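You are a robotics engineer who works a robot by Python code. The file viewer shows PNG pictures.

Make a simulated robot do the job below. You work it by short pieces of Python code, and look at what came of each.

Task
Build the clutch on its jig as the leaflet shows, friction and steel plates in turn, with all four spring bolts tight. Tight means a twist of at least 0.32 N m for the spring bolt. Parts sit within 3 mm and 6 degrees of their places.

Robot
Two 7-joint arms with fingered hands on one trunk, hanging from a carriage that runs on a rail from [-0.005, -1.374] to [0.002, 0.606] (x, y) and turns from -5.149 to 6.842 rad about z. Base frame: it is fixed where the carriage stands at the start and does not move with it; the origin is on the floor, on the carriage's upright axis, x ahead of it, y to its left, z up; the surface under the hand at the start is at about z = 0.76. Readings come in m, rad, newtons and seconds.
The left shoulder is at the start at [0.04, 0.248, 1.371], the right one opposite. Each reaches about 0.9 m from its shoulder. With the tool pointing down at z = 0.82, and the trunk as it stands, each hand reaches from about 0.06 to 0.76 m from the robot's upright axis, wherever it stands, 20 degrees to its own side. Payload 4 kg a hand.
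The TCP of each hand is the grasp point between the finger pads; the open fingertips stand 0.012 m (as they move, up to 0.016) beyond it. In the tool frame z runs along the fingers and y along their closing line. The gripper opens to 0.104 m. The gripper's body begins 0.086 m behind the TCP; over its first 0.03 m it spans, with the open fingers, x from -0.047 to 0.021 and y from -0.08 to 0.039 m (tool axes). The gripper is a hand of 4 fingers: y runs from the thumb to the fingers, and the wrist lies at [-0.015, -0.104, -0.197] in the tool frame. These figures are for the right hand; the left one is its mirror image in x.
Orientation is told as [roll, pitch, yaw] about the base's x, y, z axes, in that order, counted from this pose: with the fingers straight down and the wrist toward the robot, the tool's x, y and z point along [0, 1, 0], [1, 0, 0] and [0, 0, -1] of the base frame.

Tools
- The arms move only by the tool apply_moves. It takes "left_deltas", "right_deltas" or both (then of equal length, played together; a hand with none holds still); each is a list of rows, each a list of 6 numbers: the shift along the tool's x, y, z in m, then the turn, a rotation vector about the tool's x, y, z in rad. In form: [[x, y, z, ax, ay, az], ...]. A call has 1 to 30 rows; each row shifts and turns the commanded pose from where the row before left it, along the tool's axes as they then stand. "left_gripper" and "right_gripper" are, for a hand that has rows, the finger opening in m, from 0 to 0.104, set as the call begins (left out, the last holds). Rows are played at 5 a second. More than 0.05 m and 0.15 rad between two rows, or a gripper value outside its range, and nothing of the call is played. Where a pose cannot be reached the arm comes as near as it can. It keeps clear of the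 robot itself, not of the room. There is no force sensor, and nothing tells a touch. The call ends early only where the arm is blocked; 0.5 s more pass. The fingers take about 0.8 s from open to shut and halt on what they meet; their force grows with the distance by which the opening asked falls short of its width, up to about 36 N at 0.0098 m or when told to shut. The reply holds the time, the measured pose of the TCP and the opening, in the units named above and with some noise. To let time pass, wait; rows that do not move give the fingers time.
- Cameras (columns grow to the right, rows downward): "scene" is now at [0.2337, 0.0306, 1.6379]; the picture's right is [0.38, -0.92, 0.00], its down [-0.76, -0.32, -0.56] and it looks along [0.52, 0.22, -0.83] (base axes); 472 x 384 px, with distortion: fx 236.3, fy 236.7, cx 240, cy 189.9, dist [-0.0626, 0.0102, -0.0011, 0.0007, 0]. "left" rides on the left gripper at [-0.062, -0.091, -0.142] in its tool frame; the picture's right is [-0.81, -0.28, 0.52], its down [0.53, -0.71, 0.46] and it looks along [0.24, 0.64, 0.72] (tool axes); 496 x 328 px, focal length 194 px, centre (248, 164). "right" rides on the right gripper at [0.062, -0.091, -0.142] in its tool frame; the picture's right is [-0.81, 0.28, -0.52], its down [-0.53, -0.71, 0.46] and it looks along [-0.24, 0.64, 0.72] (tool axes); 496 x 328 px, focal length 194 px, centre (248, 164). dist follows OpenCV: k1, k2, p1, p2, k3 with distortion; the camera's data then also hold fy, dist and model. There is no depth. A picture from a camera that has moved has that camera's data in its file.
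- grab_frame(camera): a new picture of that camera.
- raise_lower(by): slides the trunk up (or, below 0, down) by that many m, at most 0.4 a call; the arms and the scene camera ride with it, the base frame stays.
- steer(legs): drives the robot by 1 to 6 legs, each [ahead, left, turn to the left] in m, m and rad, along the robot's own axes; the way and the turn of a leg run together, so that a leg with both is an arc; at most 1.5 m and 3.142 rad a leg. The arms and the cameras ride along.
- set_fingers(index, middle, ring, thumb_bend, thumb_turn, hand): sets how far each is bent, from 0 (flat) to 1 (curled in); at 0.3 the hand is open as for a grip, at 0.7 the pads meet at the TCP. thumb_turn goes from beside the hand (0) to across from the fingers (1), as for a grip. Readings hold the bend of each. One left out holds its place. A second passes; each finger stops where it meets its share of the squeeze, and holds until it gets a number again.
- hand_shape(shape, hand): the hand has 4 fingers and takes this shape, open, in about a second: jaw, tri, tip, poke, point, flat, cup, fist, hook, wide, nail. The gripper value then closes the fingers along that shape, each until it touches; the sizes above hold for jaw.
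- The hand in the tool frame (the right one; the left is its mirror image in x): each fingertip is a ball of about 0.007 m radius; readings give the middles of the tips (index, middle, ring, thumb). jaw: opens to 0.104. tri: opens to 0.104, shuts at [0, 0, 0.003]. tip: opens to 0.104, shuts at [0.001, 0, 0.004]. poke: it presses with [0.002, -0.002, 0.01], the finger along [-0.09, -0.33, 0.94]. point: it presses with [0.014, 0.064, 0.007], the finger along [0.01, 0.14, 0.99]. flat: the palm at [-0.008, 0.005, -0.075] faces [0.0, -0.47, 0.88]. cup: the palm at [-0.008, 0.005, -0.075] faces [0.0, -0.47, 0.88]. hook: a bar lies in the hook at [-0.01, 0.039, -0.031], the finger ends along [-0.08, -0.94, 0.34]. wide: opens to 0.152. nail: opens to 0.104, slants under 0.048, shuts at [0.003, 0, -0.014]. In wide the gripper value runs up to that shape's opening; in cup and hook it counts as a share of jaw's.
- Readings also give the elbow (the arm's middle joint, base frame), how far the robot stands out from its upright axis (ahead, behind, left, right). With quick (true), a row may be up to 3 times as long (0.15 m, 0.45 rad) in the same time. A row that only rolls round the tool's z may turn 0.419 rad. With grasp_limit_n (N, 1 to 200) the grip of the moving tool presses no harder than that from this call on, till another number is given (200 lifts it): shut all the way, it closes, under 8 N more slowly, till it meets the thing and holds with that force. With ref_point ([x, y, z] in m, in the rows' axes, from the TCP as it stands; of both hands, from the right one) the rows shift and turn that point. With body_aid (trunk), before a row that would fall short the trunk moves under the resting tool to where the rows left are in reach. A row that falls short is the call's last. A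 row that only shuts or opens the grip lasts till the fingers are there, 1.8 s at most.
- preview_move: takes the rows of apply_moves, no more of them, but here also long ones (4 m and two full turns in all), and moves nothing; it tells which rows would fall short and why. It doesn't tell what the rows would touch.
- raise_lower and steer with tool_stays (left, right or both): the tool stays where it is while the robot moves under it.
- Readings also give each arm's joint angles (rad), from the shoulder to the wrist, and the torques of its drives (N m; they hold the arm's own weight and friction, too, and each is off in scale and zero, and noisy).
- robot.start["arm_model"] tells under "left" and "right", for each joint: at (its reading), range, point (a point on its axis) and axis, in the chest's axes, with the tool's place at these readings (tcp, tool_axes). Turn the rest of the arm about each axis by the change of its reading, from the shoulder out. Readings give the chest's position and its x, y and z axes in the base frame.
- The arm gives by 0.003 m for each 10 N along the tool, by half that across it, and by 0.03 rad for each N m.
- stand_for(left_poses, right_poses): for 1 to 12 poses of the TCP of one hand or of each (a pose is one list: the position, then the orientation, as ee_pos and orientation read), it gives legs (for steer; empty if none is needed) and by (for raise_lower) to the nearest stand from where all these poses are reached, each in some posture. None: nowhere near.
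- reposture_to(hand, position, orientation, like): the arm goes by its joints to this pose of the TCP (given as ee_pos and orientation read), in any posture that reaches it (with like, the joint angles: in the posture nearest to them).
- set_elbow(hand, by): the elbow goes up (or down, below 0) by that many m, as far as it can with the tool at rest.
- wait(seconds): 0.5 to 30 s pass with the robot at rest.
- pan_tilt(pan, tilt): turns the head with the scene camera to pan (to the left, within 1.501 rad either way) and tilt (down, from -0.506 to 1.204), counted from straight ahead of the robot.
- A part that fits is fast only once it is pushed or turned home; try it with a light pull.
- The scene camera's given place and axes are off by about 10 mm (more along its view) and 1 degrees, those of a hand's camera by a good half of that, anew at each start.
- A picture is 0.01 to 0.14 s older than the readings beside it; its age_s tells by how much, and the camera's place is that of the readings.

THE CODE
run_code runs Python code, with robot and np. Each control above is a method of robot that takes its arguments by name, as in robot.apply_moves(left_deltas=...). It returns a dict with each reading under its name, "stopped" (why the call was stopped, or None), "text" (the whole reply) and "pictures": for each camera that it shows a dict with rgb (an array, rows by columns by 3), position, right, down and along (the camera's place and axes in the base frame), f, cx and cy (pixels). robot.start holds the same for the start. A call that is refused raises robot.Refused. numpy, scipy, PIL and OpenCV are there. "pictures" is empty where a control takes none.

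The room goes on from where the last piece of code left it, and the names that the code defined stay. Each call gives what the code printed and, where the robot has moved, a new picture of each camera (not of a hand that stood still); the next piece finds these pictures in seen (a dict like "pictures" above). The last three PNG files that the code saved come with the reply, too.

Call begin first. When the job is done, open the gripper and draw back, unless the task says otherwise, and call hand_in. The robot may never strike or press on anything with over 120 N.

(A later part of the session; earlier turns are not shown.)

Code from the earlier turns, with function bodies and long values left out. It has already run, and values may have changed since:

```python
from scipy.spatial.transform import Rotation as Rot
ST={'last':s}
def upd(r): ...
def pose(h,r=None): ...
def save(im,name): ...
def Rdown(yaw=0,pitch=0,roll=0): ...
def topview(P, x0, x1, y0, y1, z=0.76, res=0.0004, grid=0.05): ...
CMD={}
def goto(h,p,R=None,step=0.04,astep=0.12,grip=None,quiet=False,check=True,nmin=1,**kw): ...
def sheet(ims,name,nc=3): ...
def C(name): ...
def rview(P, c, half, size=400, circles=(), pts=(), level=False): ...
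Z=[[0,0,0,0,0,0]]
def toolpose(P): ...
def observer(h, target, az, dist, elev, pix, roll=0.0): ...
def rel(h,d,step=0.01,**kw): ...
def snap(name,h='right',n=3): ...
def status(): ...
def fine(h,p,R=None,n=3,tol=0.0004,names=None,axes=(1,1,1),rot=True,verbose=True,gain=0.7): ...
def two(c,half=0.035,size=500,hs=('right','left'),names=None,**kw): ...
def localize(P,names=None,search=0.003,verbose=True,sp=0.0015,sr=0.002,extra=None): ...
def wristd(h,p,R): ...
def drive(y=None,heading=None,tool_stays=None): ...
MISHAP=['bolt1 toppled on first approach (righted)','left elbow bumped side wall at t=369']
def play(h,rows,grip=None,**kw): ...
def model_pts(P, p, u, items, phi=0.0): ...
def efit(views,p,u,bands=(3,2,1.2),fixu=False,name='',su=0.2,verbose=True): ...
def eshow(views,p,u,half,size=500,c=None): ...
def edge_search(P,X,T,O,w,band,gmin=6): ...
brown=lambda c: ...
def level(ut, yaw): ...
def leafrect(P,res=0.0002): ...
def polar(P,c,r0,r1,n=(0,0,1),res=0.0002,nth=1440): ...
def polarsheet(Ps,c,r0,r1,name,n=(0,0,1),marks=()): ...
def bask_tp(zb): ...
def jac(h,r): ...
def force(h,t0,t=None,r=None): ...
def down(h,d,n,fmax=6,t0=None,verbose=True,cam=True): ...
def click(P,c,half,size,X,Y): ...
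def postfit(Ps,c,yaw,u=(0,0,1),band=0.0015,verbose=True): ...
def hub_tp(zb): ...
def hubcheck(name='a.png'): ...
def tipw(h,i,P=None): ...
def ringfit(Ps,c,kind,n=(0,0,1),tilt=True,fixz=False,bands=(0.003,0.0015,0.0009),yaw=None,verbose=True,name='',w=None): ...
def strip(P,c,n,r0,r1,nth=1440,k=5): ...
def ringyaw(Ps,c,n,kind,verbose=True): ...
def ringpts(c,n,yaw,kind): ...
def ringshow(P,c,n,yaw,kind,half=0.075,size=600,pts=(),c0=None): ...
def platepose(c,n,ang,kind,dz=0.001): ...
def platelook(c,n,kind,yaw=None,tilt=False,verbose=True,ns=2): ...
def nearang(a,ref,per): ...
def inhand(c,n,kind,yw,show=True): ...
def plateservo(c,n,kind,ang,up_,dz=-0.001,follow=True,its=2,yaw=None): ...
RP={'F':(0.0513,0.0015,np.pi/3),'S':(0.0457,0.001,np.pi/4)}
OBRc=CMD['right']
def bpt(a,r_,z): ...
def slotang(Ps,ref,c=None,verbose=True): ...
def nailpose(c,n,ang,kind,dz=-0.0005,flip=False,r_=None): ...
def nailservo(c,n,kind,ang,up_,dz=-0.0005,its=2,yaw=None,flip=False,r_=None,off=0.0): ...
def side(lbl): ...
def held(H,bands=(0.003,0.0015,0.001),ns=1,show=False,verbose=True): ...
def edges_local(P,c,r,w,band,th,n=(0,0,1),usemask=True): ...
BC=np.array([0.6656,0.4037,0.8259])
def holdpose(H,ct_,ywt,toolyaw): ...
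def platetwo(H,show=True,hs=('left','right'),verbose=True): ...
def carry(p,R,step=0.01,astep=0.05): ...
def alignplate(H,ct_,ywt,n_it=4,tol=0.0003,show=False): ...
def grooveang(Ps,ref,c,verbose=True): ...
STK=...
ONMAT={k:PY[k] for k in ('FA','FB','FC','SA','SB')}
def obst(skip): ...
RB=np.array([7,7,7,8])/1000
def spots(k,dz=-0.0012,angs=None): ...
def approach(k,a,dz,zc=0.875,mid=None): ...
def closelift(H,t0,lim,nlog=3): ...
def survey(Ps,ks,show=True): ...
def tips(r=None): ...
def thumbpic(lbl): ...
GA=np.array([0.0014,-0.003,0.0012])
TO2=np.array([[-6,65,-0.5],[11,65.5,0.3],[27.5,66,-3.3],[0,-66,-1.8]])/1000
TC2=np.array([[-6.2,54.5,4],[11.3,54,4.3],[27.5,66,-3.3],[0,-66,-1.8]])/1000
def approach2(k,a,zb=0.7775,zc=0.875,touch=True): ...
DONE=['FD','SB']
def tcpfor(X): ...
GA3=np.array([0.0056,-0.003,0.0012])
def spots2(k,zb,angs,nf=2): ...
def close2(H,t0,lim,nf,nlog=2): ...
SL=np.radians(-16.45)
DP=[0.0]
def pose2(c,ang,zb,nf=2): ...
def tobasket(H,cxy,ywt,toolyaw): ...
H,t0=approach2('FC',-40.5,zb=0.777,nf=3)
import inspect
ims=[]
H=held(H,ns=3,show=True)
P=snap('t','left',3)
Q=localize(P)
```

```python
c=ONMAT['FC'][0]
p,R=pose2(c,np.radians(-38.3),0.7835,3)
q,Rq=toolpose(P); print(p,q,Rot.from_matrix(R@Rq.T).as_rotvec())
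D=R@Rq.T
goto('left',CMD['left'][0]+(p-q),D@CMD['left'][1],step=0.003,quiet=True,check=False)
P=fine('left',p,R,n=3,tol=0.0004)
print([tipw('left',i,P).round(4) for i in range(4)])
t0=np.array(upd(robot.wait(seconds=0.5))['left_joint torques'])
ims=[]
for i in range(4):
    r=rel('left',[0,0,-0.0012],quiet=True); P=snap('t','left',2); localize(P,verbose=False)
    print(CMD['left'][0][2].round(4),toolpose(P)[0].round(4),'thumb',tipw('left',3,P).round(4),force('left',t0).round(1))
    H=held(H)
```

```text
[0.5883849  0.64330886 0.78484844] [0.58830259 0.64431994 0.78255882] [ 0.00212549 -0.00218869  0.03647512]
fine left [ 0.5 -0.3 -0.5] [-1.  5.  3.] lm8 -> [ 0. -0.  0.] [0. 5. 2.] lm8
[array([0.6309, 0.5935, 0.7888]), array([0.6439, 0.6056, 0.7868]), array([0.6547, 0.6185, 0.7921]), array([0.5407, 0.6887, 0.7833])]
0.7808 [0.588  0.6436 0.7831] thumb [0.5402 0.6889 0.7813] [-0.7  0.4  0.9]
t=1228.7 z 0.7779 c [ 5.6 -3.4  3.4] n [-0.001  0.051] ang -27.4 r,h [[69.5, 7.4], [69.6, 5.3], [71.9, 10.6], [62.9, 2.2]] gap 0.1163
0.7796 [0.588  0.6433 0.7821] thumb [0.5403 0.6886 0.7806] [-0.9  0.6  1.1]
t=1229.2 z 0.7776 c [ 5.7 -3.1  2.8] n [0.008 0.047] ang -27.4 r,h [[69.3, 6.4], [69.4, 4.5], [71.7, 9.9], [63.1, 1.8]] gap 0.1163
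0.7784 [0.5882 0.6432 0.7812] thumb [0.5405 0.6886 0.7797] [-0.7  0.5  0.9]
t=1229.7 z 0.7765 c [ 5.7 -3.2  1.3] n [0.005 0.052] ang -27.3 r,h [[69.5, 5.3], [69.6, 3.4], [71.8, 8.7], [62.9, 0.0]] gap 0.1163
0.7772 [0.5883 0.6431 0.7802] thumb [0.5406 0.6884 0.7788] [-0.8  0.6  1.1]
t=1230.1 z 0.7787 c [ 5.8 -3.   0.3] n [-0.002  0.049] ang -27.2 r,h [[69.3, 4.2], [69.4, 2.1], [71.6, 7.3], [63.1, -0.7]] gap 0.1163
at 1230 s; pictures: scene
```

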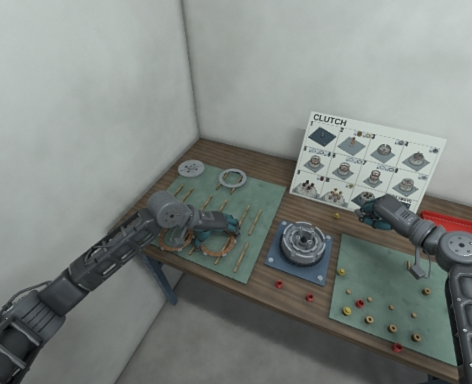

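```python
for i in range(2):
    r=rel('left',[0,0,-0.0012],quiet=True); P=snap('t','left',2); localize(P,verbose=False)
    print(CMD['left'][0][2].round(4),toolpose(P)[0].round(4),'thumb',tipw('left',3,P).round(4),force('left',t0).round(1))
    H=held(H,ns=2)
```

```text
0.776 [0.5884 0.6429 0.779 ] thumb [0.5406 0.6883 0.7776] [-0.8  0.5  1.2]
t=1230.5 z 0.7790 c [ 5.8 -3.  -1. ] n [0.004 0.052] ang -27.3 r,h [[69.4, 3.0], [69.5, 1.1], [71.7, 6.4], [63.0, -2.3]] gap 0.1163
0.7748 [0.5887 0.6429 0.7781] thumb [0.541  0.6883 0.7769] [-0.8  0.3  2.2]
t=1231.2 z 0.7779 c [ 5.6 -3.  -2.2] n [-0.002  0.051] ang -27.3 r,h [[69.4, 1.8], [69.5, -0.3], [71.8, 4.9], [63.0, -3.4]] gap 0.117
at 1231 s; pictures: scene
```

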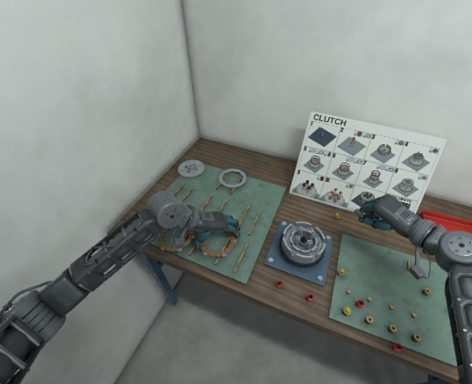

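```python
ims=[]; H=close2(H,t0,2.0,3); sheet(ims,'a.png',3)
```

```text
1233.4 fingers 0.1091 [[-6.7, 57.9, 2.6], [10.9, 58.6, 4.2], [28.8, 58.8, 0.2], [0.2, -65.6, -0.5]] [0.31, 0.3, 0.3, 0.18, 0.97]
1235.8 fingers 0.1068 [[-7.1, 56.4, 3.1], [10.9, 57.4, 3.6], [27.5, 54.2, 2.6], [0.1, -65.6, -1.6]] [0.33, 0.31, 0.33, 0.15, 0.97]
t=1235.8 z 0.7783 c [ 5.8 -4.9 -2.5] n [-0.006  0.05 ] ang -26.8 r,h [[62.8, -2.5], [62.7, -3.0], [63.1, -2.3], [60.9, -3.9]] gap 0.1068
F [-0.7  0.3  2.2]
t=1236.7 z 0.7822 c [ 6.1 -5.6 -2.3] n [0.012 0.051] ang -26.7 r,h [[61.1, -3.3], [62.6, -3.4], [62.1, -2.2], [60.1, -3.8]] gap 0.1048
t=1237.5 z 0.7861 c [ 6.5 -6.7 -2.1] n [0.028 0.04 ] ang -25.9 r,h [[61.6, -3.1], [63.6, -3.8], [60.8, -3.3], [59.1, -4.2]] gap 0.1045
t=1238.4 z 0.7889 c [ 6.6 -6.6 -1.8] n [0.026 0.04 ] ang -26.0 r,h [[61.4, -2.8], [63.5, -3.5], [60.6, -3.0], [59.4, -2.5]] gap 0.1045
t=1239.9 z 0.7887 c [ 6.7 -6.6 -1.7] n [0.026 0.038] ang -26.0 r,h [[61.4, -2.8], [63.5, -3.5], [60.6, -3.1], [59.4, -2.3]] gap 0.1045
t=1241.4 z 0.7888 c [ 6.7 -6.5 -1.8] n [0.019 0.035] ang -26.0 r,h [[61.3, -3.0], [63.3, -3.8], [60.4, -3.4], [59.6, -2.2]] gap 0.1045
at 1241 s; pictures: scene, left, a.png
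```

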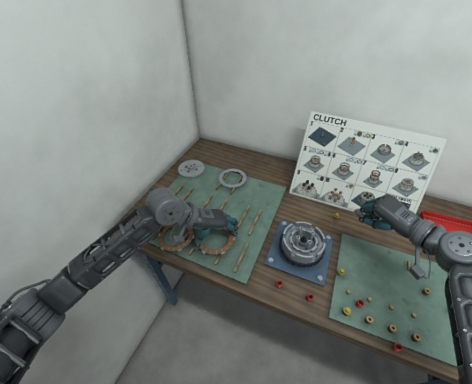

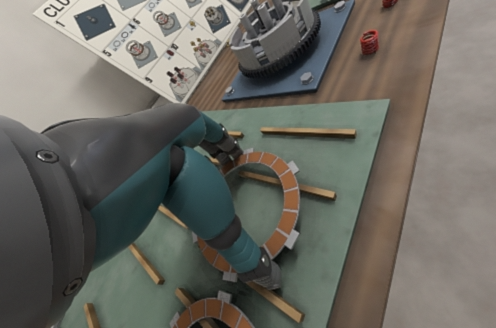

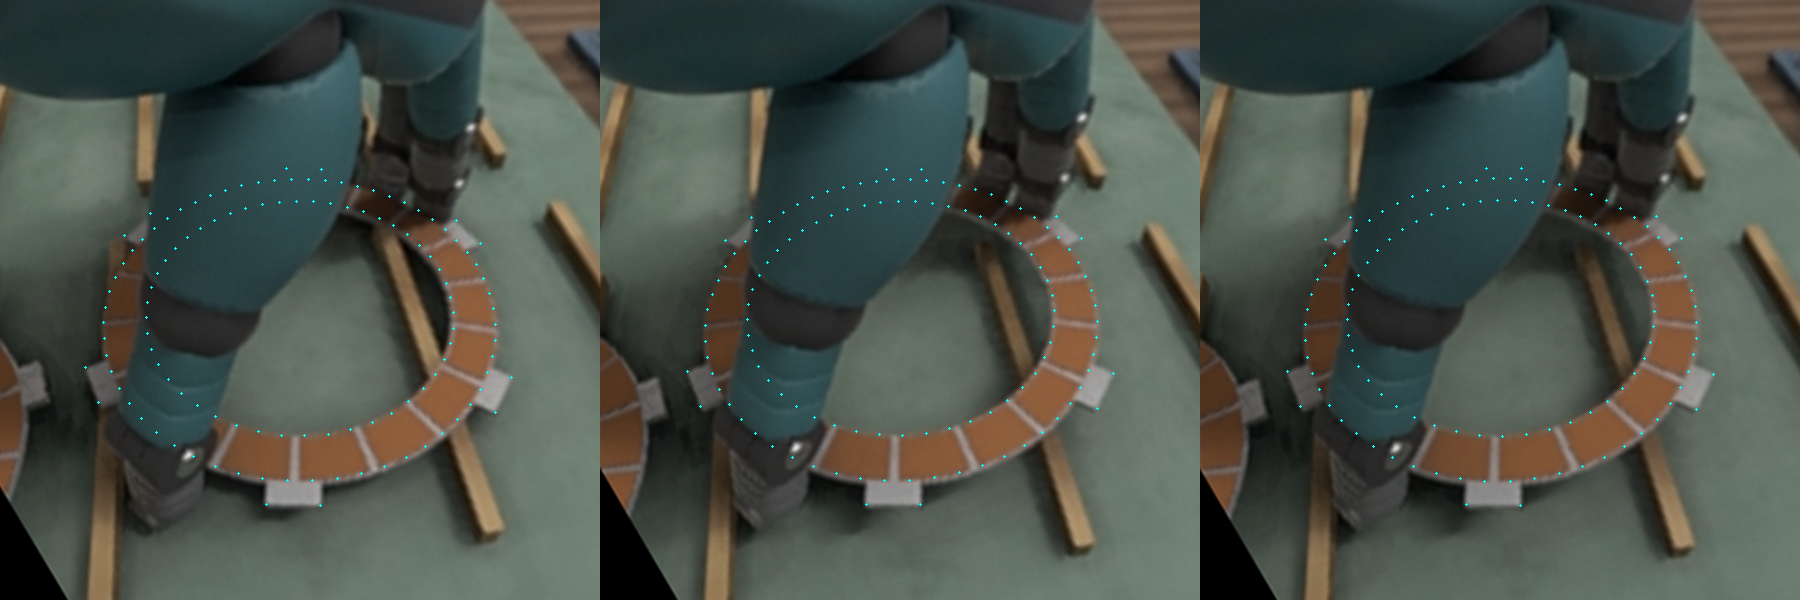

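```python
ims=[]; H,zt,c=tobasket(H,BC,SL,-0.9); sheet(ims,'a.png',2)
```

```text
t=1244.5 z 0.8718 c [ 6.6 -6.7 -1.7] n [0.035 0.034] ang -26.1 r,h [[61.5, -3.1], [63.6, -3.7], [60.7, -3.0], [59.3, -2.1]] gap 0.1045
t=1247.5 z 0.8736 c [ 6.6 -6.6 -1.7] n [0.032 0.037] ang -26.2 r,h [[61.4, -2.8], [63.5, -3.4], [60.6, -2.8], [59.4, -2.2]] gap 0.1045
t=1251.0 z 0.8685 c [ 6.8 -6.5 -1.4] n [0.035 0.031] ang -26.4 r,h [[61.3, -3.1], [63.3, -3.6], [60.4, -3.0], [59.6, -1.6]] gap 0.1045
release top z 0.8370407656101424
  err [ 0.53 -0.08 -9.54] rot [-4.  1.  5.] pred diff [ 0.5 -0.2 -0.5] yaws [43.06 43.29 43.48]
  err [ 0.07 -0.3  -1.13] rot [-4.  3.  4.] pred diff [ 0.3 -0.2 -0.3] yaws [43.05 43.32 43.51]
  err [ 0.27 -0.33  0.15] rot [-3. -2.  3.] pred diff [ 0.6 -0.1 -0.4] yaws [43.12 43.39 43.69]
  err [-0.06  0.65  0.67] rot [-3. -2. -4.] pred diff [ 0.3 -0.2 -0.2] yaws [43.54 43.78 43.99]
  err [ 0.14  0.46 -0.4 ] rot [-2.  6. -3.] pred diff [ 0.5 -0.3 -0.7] yaws [43.52 43.7  43.8 ]
  err [-0.07 -0.48 -0.34] rot [-3.  8. -4.] pred diff [ 0.3 -0.3 -0.5] yaws [43.54 43.78 43.75]
  err [-0.9   0.17 -0.32] rot [-4. -3.  4.] pred diff [ 0.5 -0.2 -0.3] yaws [43.04 43.35 43.59]
t=1255.3 z 0.8374 c [ 6.8 -6.7 -1.7] n [0.032 0.032] ang -26.2 r,h [[61.5, -3.3], [63.5, -3.9], [60.6, -3.3], [59.9, -1.6]] gap 0.1045
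at 1255 s; pictures: scene, left, a.png
```

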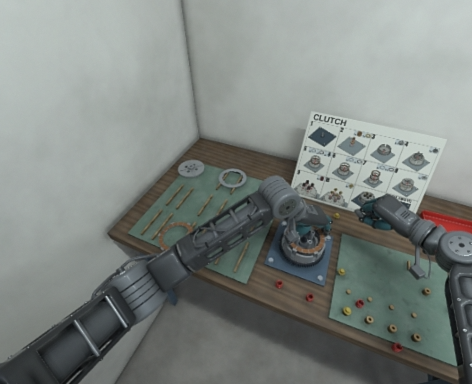

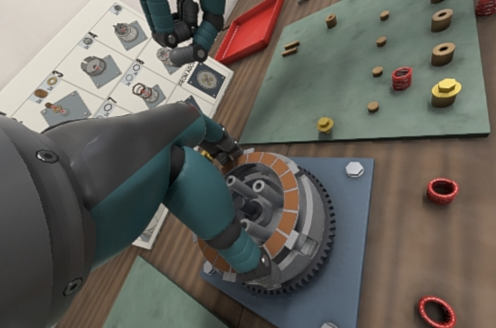

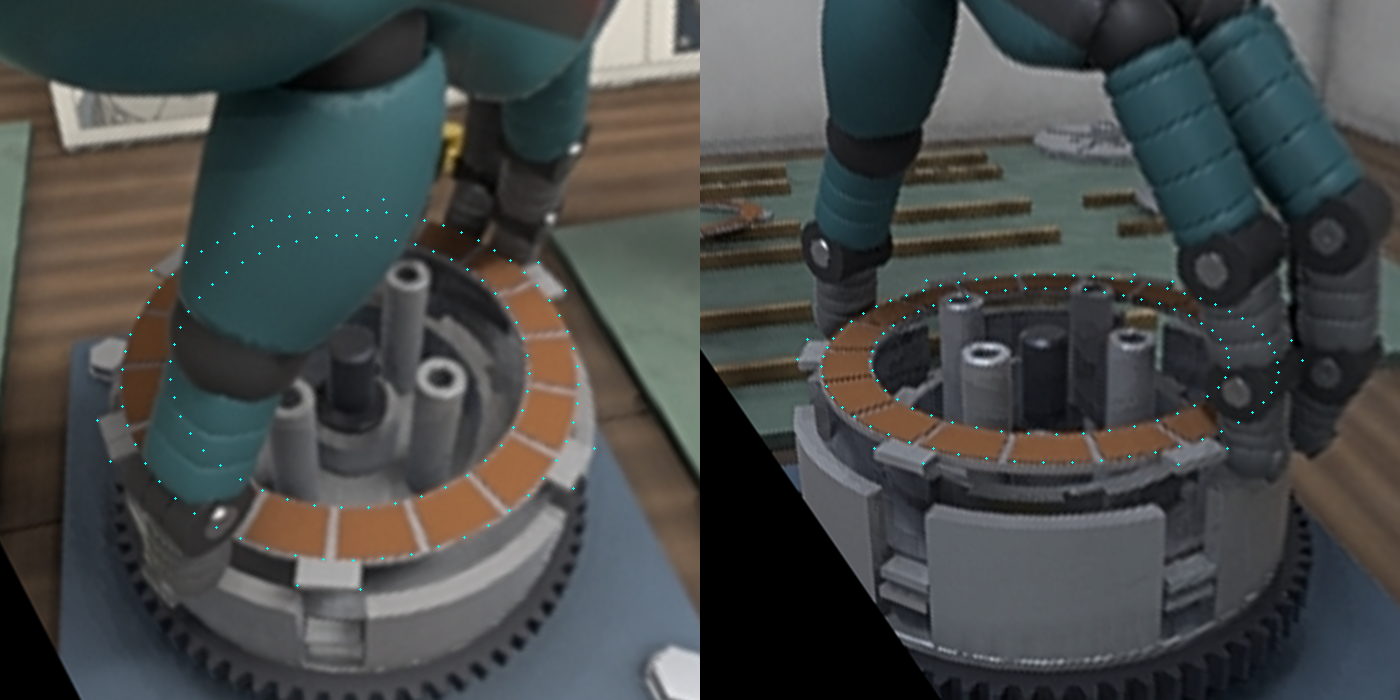

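```python
ims=[]
ok=False
for i in range(5):
    c,n,yw,Qs=platetwo(H,show=False,verbose=False); e=np.array([BC[0],BC[1],zt])-c; ey=np.degrees(nearang(SL,yw,np.pi/3)-yw); print((e*1000).round(2),round(ey,2))
    if np.abs(e[:2]).max()<0.0004 and abs(ey)<0.6: ok=True; break
    rel('left',[e[0]*0.5,e[1]*0.5,0],quiet=True)
if ok:
    play('left',Z*4,grip=0.135,grasp_limit_n=200); rel('left',[0,0,0.02],quiet=True)
    two(BC-[0,0,.005],0.085,700,hs=('left','right')); sheet(ims,'a.png',2)
print(ok)
```

```text
[-1.    0.21 -0.35] -0.01
[ 0.29  0.12 -0.38] 0.1
True
at 1258 s; pictures: scene, left, a.png
```

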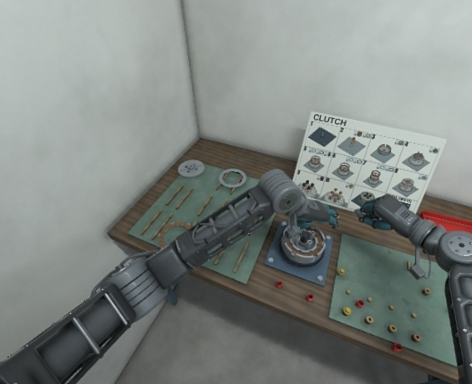

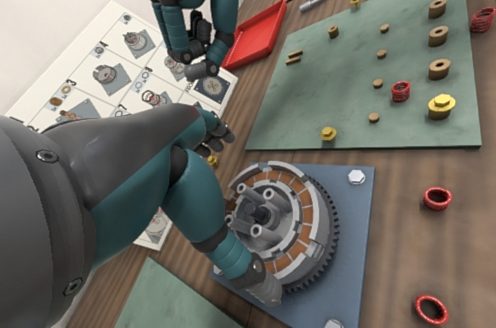

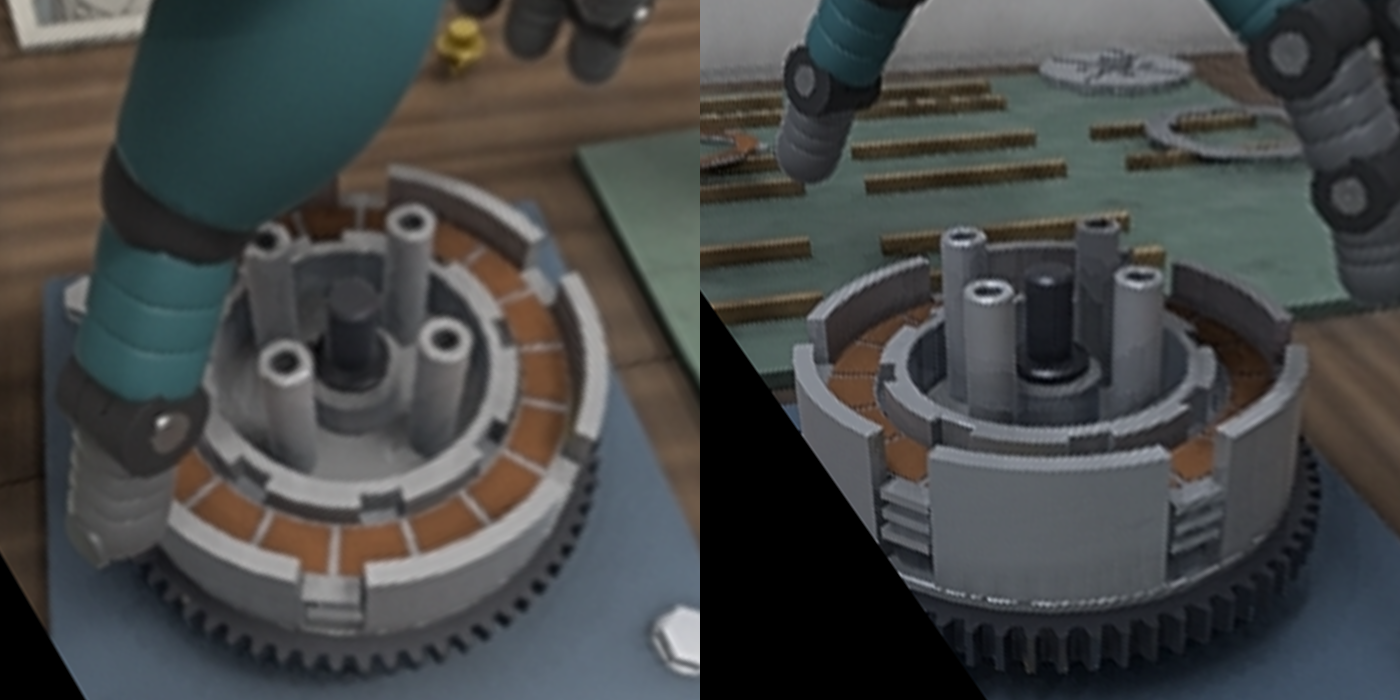

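```python
del ONMAT['FC']; DONE.append('F3') if isinstance(DONE,list) else None
tips()
rel('left',[0,0,0.04],step=0.02,quiet=True)
goto('left',[0.62,0.62,0.90],Rdown(-0.3)@Rot.from_rotvec([-0.05,0,0]).as_matrix(),grip=0.117)
print(OBRc)
```

```text
1258.3 wide 0.1354 [[-5.4, 73.2, -6.6], [11.9, 74.1, -5.7], [27.6, 74.8, -10.0], [0.4, -75.1, -7.8]] [0.21, 0.22, 0.2, 0.0, 1.0]
t=1260.7 left [0.6225, 0.621, 0.9023] [-0.005, -0.048, -0.299] gap 0.1151 err mm [2.5 1.  2.3] mrad [-4.  3.  1.]
(array([0.75174571, 0.27864538, 0.90419573]), array([[-0.81375414,  0.31441067,  0.48882525],
       [ 0.54646372,  0.70032913,  0.45925647],
       [-0.19794343,  0.64084712, -0.74170976]]))
at 1261 s; pictures: scene, left
```

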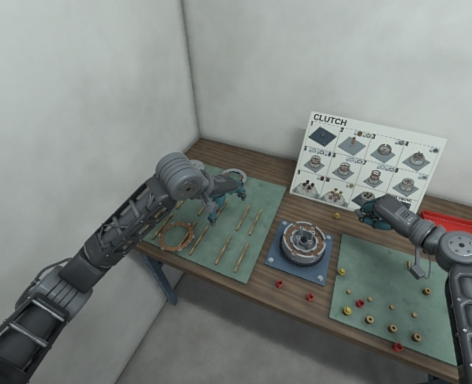

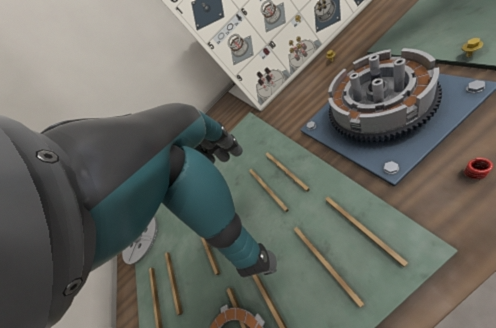

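```python
drive(None,-0.5,tool_stays='left')
c=ONMAT['SC'][0]
p,R=pose2(c,0.0,0.84,2); print(wristd('left',p,R))
goto('left',p,R)
P=snap('t','left',3); Q=localize(P); survey([Q],['SC'])
c,n,yw=ONMAT['SC']
sheet([ringshow(Q,c,n,yw,'S',0.085,700),rview(Q,[0.858,0.904,0.778],0.085,700)],'a.png',2)
print(spots2('SC',0.7765,np.arange(-20,21,4),2)); status()
```

```text
t=1264.7 left: [0.6225, 0.6199, 0.9024] [-0.003, -0.046, -0.305] gap 0.1158 | right: [0.6347, -0.0102, 0.9041] [-0.262, -0.695, 0.744] gap 0.0 stopped: None
robot [0.0026, 0.417, -0.505] chest [0.0027, 0.4139, 1.117] out [0.786, 0.094, 0.581, 0.382] elbows [0.2681, 0.8469, 0.9195] [0.1261, -0.0059, 0.949] stopped None
0.6215549601822107
t=1267.1 left [0.873, 0.7219, 0.8414] [-0.003, -0.048, -0.027] gap 0.1158 err mm [-1.   1.   0.1] mrad [-3.  2. -7.]
loc left [] 3 dv [ 0.1  0.5  2.4 -2.4 -0.1  0.4] sd [1.5  0.19 0.28 1.58 1.92 1.64] med res 0.39
 yaw deg [8.67] -> 8.67
SC S c [0.8717 0.7228 0.7778] n [-0.019  0.005  1.   ] pts 165 inl 0.92 rms 0.15
   moved [ 0.6  0.5 -0.2]
[(-20.0, [26.7, 34.8, 54.8, -0.2], 0.654), (-16.0, [28.5, 36.8, 54.7, 3.9], 0.649), (-12.0, [30.3, 38.9, 52.4, 8.2], 0.644), (-8.0, [32.2, 41.0, 50.2, 12.6], 0.64), (-4.0, [34.2, 40.3, 47.9, 16.9], 0.637), (0.0, [36.2, 37.9, 45.8, 16.7], 0.634), (4.0, [38.3, 35.5, 43.7, 12.3], 0.632), (8.0, [40.4, 33.2, 41.5, 7.9], 0.63), (12.0, [41.2, 30.9, 39.2, 3.6], 0.629), (16.0, [38.8, 28.7, 36.9, -0.7], 0.629), (20.0, [36.5, 26.6, 34.8, -4.8], 0.629)]
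robot [0.0026, 0.417, -0.505] chest [0.0025, 0.414, 1.117] out [0.786, 0.094, 0.759, 0.382] elbows [0.413, 0.7614, 0.9765] [0.1261, -0.0059, 0.949] stopped None
at 1267 s; pictures: scene, right, left, a.png
```

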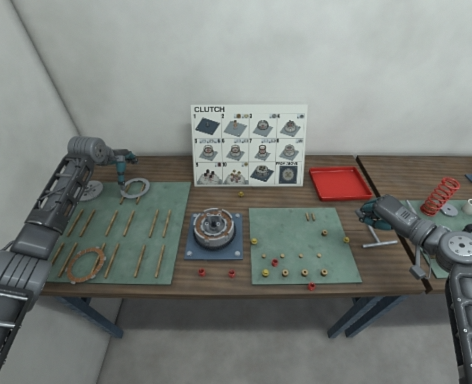

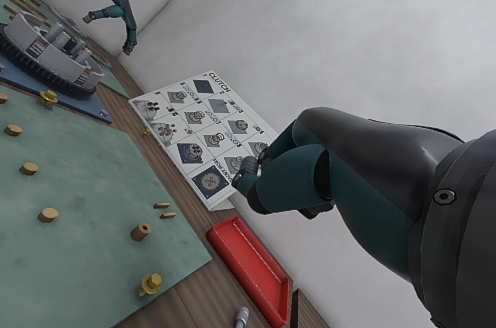

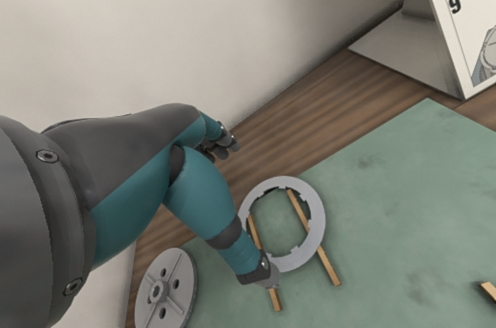

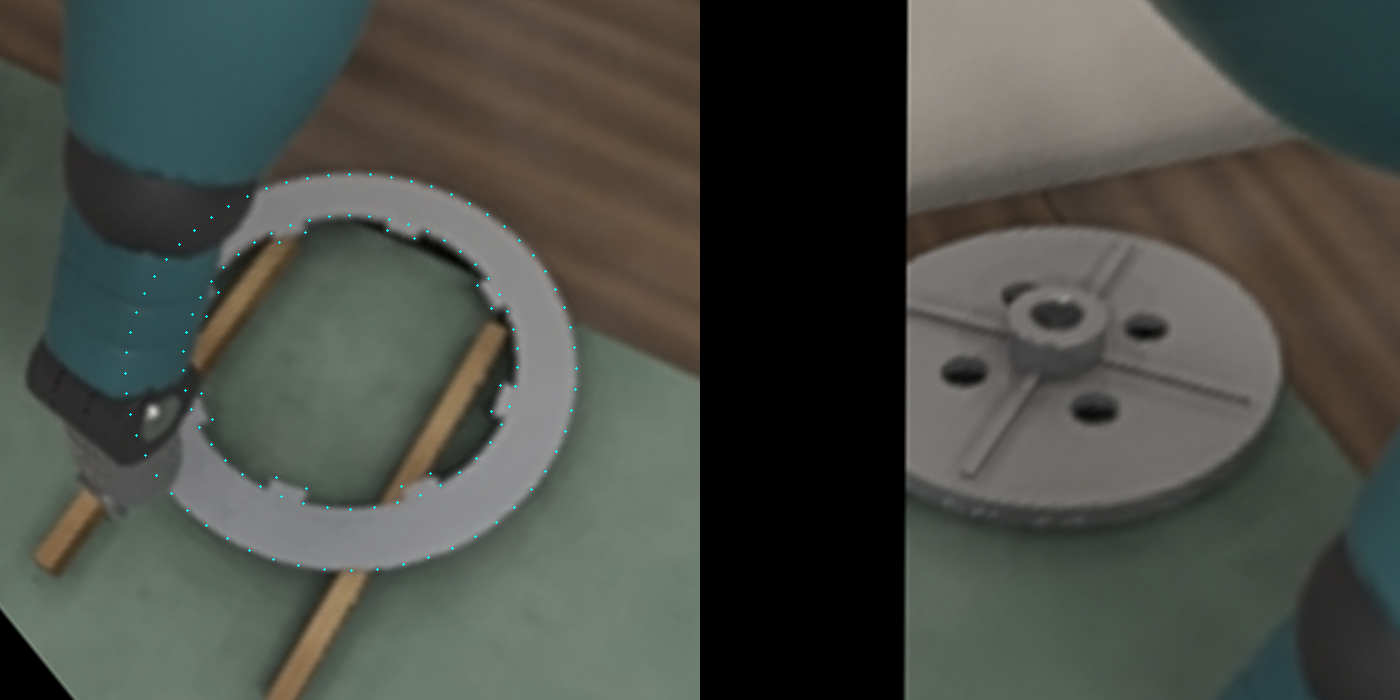

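```python
def approach3(k,deg,nf,z1=0.7835,survey_=True):
    c,n,yw=ONMAT[k]
    p,R=pose2(c,np.radians(deg),0.797,nf); goto('left',p,R,step=0.015,quiet=True)
    P=snap('t','left',2); q,Rq=toolpose(P); kind=k[0]
    H=dict(c=Rq.T@(c-q),n=Rq.T@n,kind=kind); H=held(H,bands=(0.005,0.003,0.0015,0.001),ns=2)
    G=(GA if nf==2 else GA3); e=Rq@(H['c']-G); print('offset',(e*1000).round(1))
    assert np.abs(e[:2]).max()<0.006
    rel('left',[e[0],e[1],e[2]+(z1-c[2])],step=0.004,quiet=True); H['c']=H['c']-Rq.T@np.array([e[0],e[1],e[2]+(z1-c[2])]); H=held(H,ns=2)
    t0=np.array(upd(robot.wait(seconds=0.5))['left_joint torques'])
    return H,t0
def hth(H,i=3): return (np.array(ST['last']['left_fingertips'][i])-H['c'])@H['n']
def lower(H,t0,n,d=0.0012):
    for i in range(n):
        r=rel('left',[0,0,-d],quiet=True); F=force('left',t0); print(CMD['left'][0][2].round(4),pose('left')[0].round(4),F.round(1)); H=held(H,ns=2)
        if F[2]>3.5: break
    return H
DP[0]=0.01
H,t0=approach3('SC',-2,2)
H=lower(H,t0,3)
```

```text
t=1268.2 z 0.7776 c [ 1.5 -4.6 20.7] n [-0.006  0.039] ang 12.1 r,h [[69.5, 25.2], [70.8, 24.0], [75.6, 26.8], [61.8, 20.4]] gap 0.1158
offset [ -0.8   0.1 -19.6]
t=1269.5 z 0.7779 c [ 2.4 -3.   7. ] n [-0.006  0.036] ang 11.9 r,h [[68.6, 11.2], [69.7, 9.9], [74.3, 12.8], [62.8, 6.8]] gap 0.1158
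0.7833 [0.8757 0.7209 0.7843] [-0.3  0.1  0.4]
t=1270.6 z 0.7788 c [ 1.9 -4.1  6.6] n [-0.007  0.035] ang 12.0 r,h [[69.6, 10.9], [70.8, 9.6], [75.5, 12.4], [61.7, 6.6]] gap 0.1158
0.7821 [0.8751 0.7204 0.7832] [-0.8  0.3  0.9]
t=1271.2 z 0.7765 c [ 2.2 -3.5  5.2] n [-0.01   0.035] ang 11.9 r,h [[69.2, 9.4], [70.3, 8.1], [75.0, 10.8], [62.2, 5.1]] gap 0.1158
0.7809 [0.875  0.721  0.7813] [-0.9  0.2  0.8]
t=1271.5 z 0.7774 c [ 2.3 -3.8  4.5] n [-0.008  0.035] ang 12.1 r,h [[69.5, 8.7], [70.6, 7.4], [75.2, 10.2], [61.9, 4.4]] gap 0.1158
at 1272 s; pictures: scene, left
```

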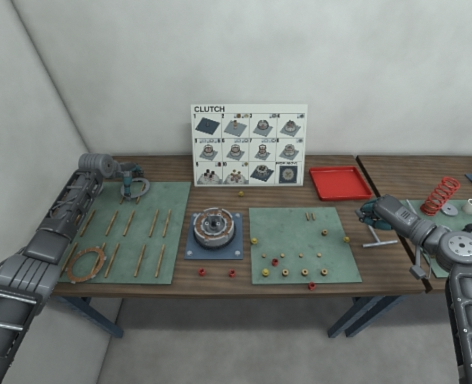

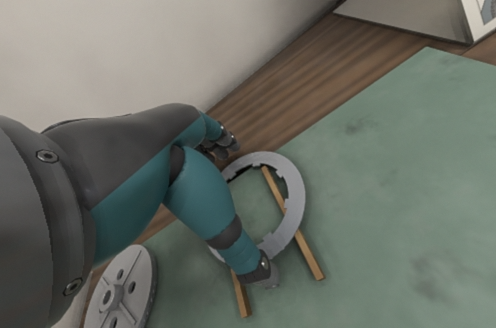

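```python
rel('left',[-0.0012,0,0],quiet=True); H=held(H,ns=2)
H=lower(H,t0,6)
```

```text
t=1272.1 z 0.7765 c [ 2.6 -3.1  2.9] n [-0.007  0.034] ang 12.0 r,h [[68.9, 7.0], [69.9, 5.8], [74.5, 8.5], [62.6, 2.9]] gap 0.1158
0.7797 [0.8738 0.7198 0.7804] [-0.   0.  -0.1]
t=1272.3 z 0.7767 c [ 2.6 -2.9  3. ] n [-0.005  0.035] ang 12.0 r,h [[68.7, 7.1], [69.7, 5.9], [74.3, 8.7], [62.8, 2.9]] gap 0.1158
0.7785 [0.8735 0.7204 0.7785] [-1.2  0.4  1.4]
t=1272.8 z 0.7777 c [ 2.4 -2.7  1.7] n [-0.005  0.034] ang 12.0 r,h [[68.5, 5.8], [69.6, 4.5], [74.2, 7.3], [62.9, 1.7]] gap 0.1158
0.7773 [0.8724 0.7199 0.7773] [-0.5 -0.1  0.7]
t=1273.4 z 0.7783 c [ 2.7 -1.6  0.5] n [-0.006  0.036] ang 12.1 r,h [[67.5, 4.7], [68.5, 3.4], [73.1, 6.2], [64.0, 0.3]] gap 0.1158
0.7761 [0.8729 0.7198 0.7775] [-0.3  0.1  0.6]
t=1274.1 z 0.7775 c [ 3.4 -1.7 -0.8] n [-0.007  0.036] ang 12.1 r,h [[67.7, 3.4], [68.5, 2.1], [73.0, 4.9], [63.9, -0.9]] gap 0.1158
0.7749 [0.8726 0.7203 0.7754] [-0.9  0.2  1.7]
t=1274.5 z 0.7772 c [ 2.8 -1.7 -1.2] n [-0.007  0.036] ang 12.1 r,h [[67.6, 3.0], [68.6, 1.7], [73.2, 4.5], [63.9, -1.4]] gap 0.1158
0.7737 [0.8738 0.7204 0.7754] [-0.5  0.5  1.9]
t=1275.2 z 0.7774 c [ 2.5 -1.7 -2.3] n [-0.007  0.035] ang 12.1 r,h [[67.7, 1.8], [68.7, 0.6], [73.4, 3.4], [63.8, -2.4]] gap 0.1161
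at 1275 s; pictures: scene, left
```

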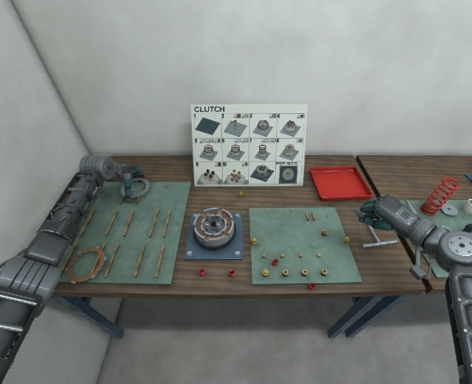

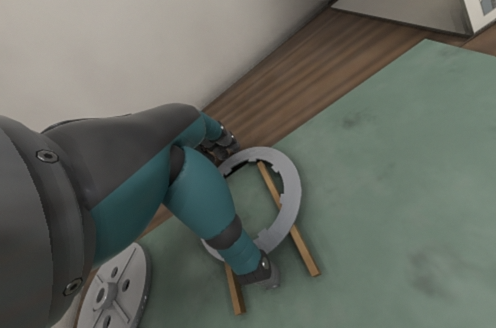

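```python
H=lower(H,t0,2,0.001); tips()
```

```text
0.7727 [0.8737 0.7204 0.775 ] [-2.5  0.1  4.1]
t=1275.6 z 0.7773 c [ 2.5 -1.4 -2.7] n [-0.009  0.033] ang 12.1 r,h [[67.4, 1.3], [68.5, 0.0], [73.1, 2.8], [64.0, -2.7]] gap 0.117
1275.6 wide 0.117 [[-6.3, 65.4, -1.7], [10.6, 66.5, -0.5], [27.9, 67.2, -3.4], [0.2, -65.5, -2.1]] [0.27, 0.27, 0.25, 0.08, 0.98]
at 1276 s; pictures: scene
```

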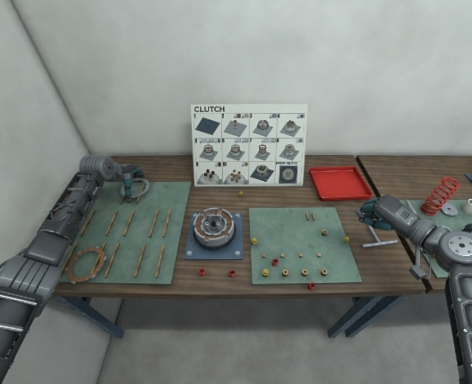

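```python
ims=[]; H=close2(H,t0,3.0,2,nlog=0)
zc=(pose('left')[0]+pose('left')[1]@H['c'])[2]; print(zc,hth(H))
if zc>0.783 and hth(H)<-0.0012:
    r_=CMD['left']; rel('left',[0,0,0.795-zc],step=0.003,quiet=True); H=held(H)
    p,R=CMD['left']; cc=p+R@H['c']; d=np.array([0.558,0.588,0])-[cc[0],cc[1],0]
    for s in range(3):
        carry(CMD['left'][0]+d/3,None,0.015); H=held(H)
sheet(ims,'a.png',2)
```

```text
1277.3 fingers 0.1076 [[-7.1, 55.9, 3.3], [11.0, 55.9, 1.8], [27.9, 67.2, -3.4], [0.4, -65.9, -2.0]] [0.33, 0.32, 0.25, 0.14, 0.97]
1280.6 fingers 0.104 [[-5.5, 49.7, 2.6], [12.0, 50.2, 1.9], [27.9, 67.2, -3.4], [-0.1, -68.1, -2.6]] [0.37, 0.38, 0.25, 0.02, 0.97]
t=1280.6 z 0.7781 c [ 1.6 -9.9 -3.9] n [-0.006  0.034] ang 15.3 r,h [[60.2, -4.4], [61.1, -3.8], [81.4, 2.0], [58.2, -3.3]] gap 0.104
F [-0.2  0.   2.1]
t=1281.4 z 0.7790 c [  1.7 -11.1  -3.2] n [-0.013  0.022] ang 15.1 r,h [[60.5, -4.3], [60.8, -3.5], [82.5, 1.6], [58.2, -1.5]] gap 0.1029
t=1282.5 z 0.7804 c [  0.4 -12.4   0.2] n [-0.002 -0.037] ang 16.4 r,h [[59.6, -4.9], [62.0, -3.9], [84.3, 0.6], [56.3, 4.7]] gap 0.1012
t=1283.4 z 0.7856 c [ -2.3 -15.5  -1.2] n [0.085 0.008] ang 4.9 r,h [[60.9, -4.1], [65.8, -1.3], [87.9, 5.4], [52.0, 0.5]] gap 0.0982
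0.785478662352949 0.0005350952191277453
at 1283 s; pictures: scene, left, a.png
```

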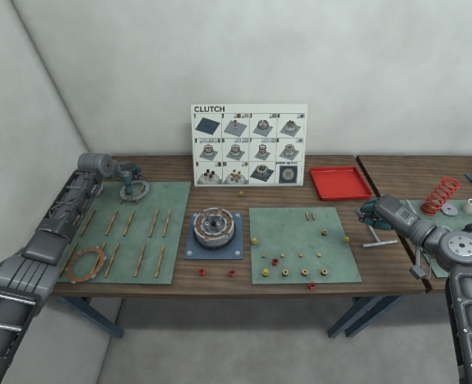

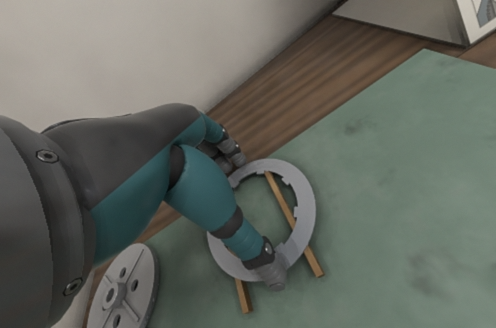

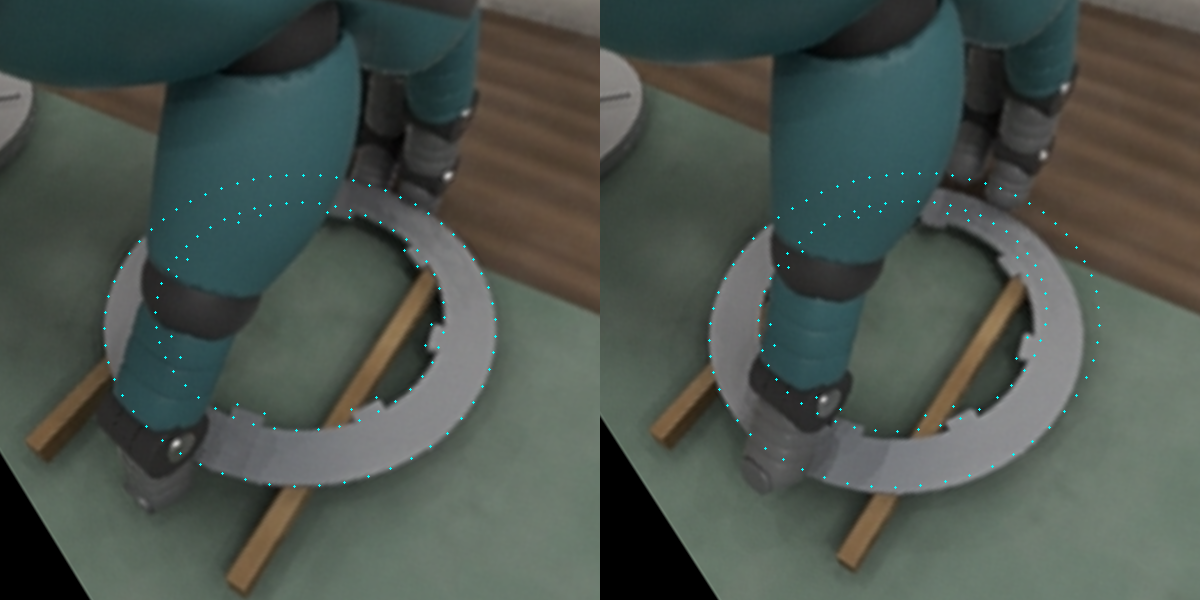

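```python
MISHAP.append('third steel plate slipped off the thumb while still on its sticks (t=1282)')
tips()
play('left',Z*3,grip=0.125,grasp_limit_n=200); tips(); rel('left',[0,0,0.03],quiet=True)
P=snap('t','left',3); Q=localize(P); ONMAT['SC']=(np.array([0.864,0.722,0.778]),np.array([0,0,1.]),0.); survey([Q],['SC'])
c,n,yw=ONMAT['SC']
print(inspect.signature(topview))
sheet([ringshow(Q,c,n,yw,'S',0.085,700)],'a.png',2)
```

```text
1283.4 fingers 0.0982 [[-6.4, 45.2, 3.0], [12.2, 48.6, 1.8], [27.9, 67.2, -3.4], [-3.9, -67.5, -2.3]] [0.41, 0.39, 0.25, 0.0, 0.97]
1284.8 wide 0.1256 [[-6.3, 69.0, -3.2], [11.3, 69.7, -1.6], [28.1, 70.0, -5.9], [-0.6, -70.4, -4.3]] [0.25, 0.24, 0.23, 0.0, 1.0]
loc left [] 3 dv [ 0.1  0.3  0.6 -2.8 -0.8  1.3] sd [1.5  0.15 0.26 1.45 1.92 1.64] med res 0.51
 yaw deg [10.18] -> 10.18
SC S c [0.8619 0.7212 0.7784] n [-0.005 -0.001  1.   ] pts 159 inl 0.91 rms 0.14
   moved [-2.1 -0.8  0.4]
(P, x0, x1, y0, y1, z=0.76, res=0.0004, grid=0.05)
at 1286 s; pictures: scene, left, a.png
```

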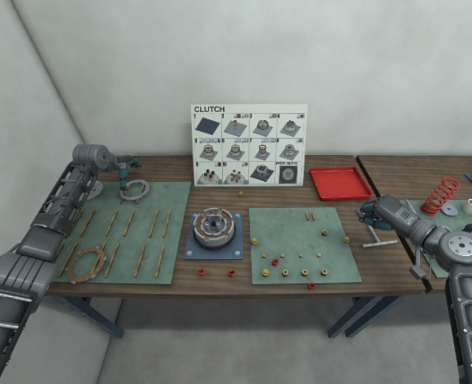

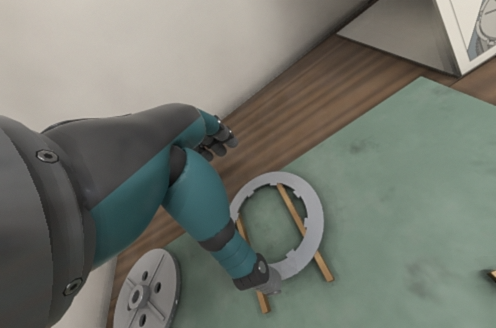

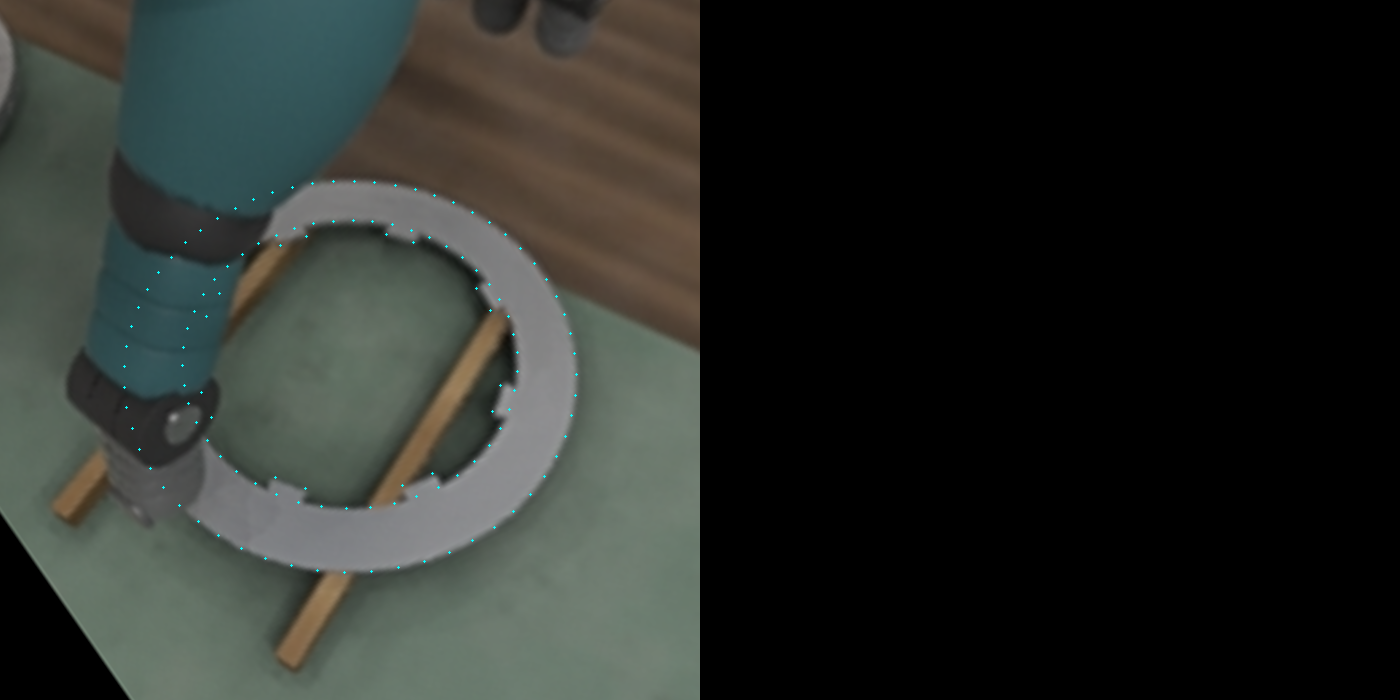

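```python
goto('left',[0.62,0.52,0.93],Rdown(0.0),grip=0.117)
best=[]
for pix in [(150,100),(120,140),(100,80),(180,70)]:
  for el in (0.05,0.15):
    for roll in (-0.9,-0.6,-0.3,0):
        p,R=observer('right',[0.62,0.52,0.95],-np.pi/2,0.24,el,pix,roll)
        best.append((round(wristd('right',p,R),3),pix,el,roll,p.round(3),R[:,2].round(2)))
for b in sorted(best,key=lambda b:b[0])[:12]: print(b)
```

```text
t=1288.2 left [0.6209, 0.5211, 0.9306] [0.002, -0.005, 0.0] gap 0.1168 err mm [0.9 1.1 0.6] mrad [ 2. -5.  0.]
(np.float64(0.746), (100, 80), 0.15, -0.9, array([0.751, 0.406, 0.991]), array([ 0.53,  0.61, -0.59]))
(np.float64(0.75), (100, 80), 0.05, -0.9, array([0.751, 0.403, 0.979]), array([ 0.53,  0.67, -0.52]))
(np.float64(0.756), (100, 80), 0.15, -0.6, array([0.752, 0.4  , 0.951]), array([ 0.36,  0.59, -0.72]))
(np.float64(0.758), (150, 100), 0.15, -0.9, array([0.731, 0.424, 0.974]), array([ 0.41,  0.62, -0.66]))
(np.float64(0.758), (180, 70), 0.15, -0.9, array([0.734, 0.415, 0.943]), array([ 0.4 ,  0.48, -0.78]))
(np.float64(0.761), (150, 100), 0.05, -0.9, array([0.731, 0.422, 0.964]), array([ 0.41,  0.69, -0.6 ]))
(np.float64(0.761), (120, 140), 0.15, -0.9, array([0.72 , 0.43 , 1.009]), array([ 0.39,  0.77, -0.5 ]))
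(np.float64(0.761), (100, 80), 0.05, -0.6, array([0.752, 0.401, 0.939]), array([ 0.36,  0.66, -0.66]))
(np.float64(0.761), (180, 70), 0.05, -0.9, array([0.734, 0.417, 0.933]), array([ 0.4 ,  0.55, -0.73]))
(np.float64(0.764), (100, 80), 0.15, -0.3, array([0.741, 0.394, 0.914]), array([ 0.16,  0.58, -0.8 ]))
(np.float64(0.765), (120, 140), 0.05, -0.9, array([0.72 , 0.425, 1.   ]), array([ 0.39,  0.82, -0.42]))
(np.float64(0.767), (100, 80), 0.15, 0, array([0.72 , 0.389, 0.881]), array([-0.05,  0.58, -0.81]))
at 1288 s; pictures: scene, left
```

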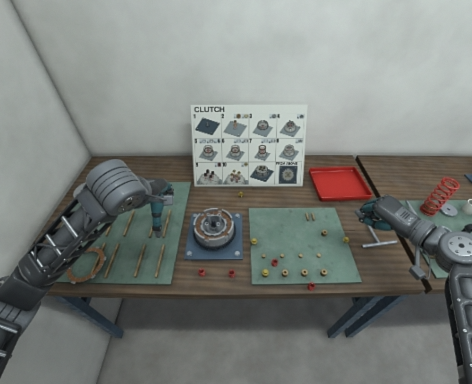

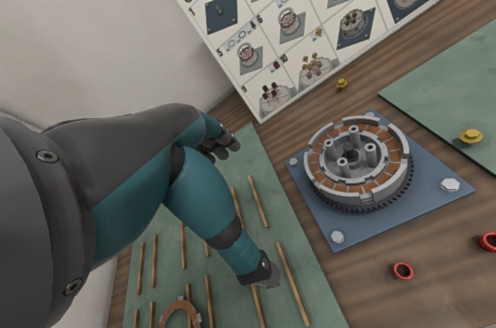

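```python
tg=np.array([0.50,0.33,0.98])
pR,RR=observer('right',tg+[0,0,0.02],-np.pi/2-0.5,0.24,0.1,(130,110),-0.6); print(wristd('right',pR,RR),pR,RR[:,2])
goto('left',tg,Rdown(-0.5))
PR0=CMD['right']
goto('right',pR,RR)
def sideshot(label):
    P=snap('s','right',2); Q=C(P); q,Rq=pose('left'); T=np.array(ST['last']['left_fingertips'])
    im=rview(Q,q+Rq@[0,0,-0.02],0.095,800)
    tips(); return im
ims=[sideshot('a')]
save(ims[0],'a.png')
```

```text
0.5098870717596439 [0.55153826 0.18563461 1.00057374] [ 0.57326429  0.47993093 -0.66410417]
t=1290.1 left [0.5002, 0.3305, 0.981] [0.002, 0.001, -0.498] gap 0.1168 err mm [0.2 0.5 1. ] mrad [ 2. -0.  2.]
t=1292.0 right [0.5519, 0.1832, 0.9985] [-0.075, -0.844, 0.796] gap 0.0 err mm [ 0.4 -2.4 -2.1] mrad [-2. -4.  2.]
1292.0 wide 0.1168 [[-6.1, 65.3, -1.5], [10.9, 66.0, 0.9], [27.8, 65.8, -2.9], [0.1, -66.0, -2.5]] [0.27, 0.26, 0.26, 0.1, 0.97]
at 1292 s; pictures: scene, right, left, a.png
```

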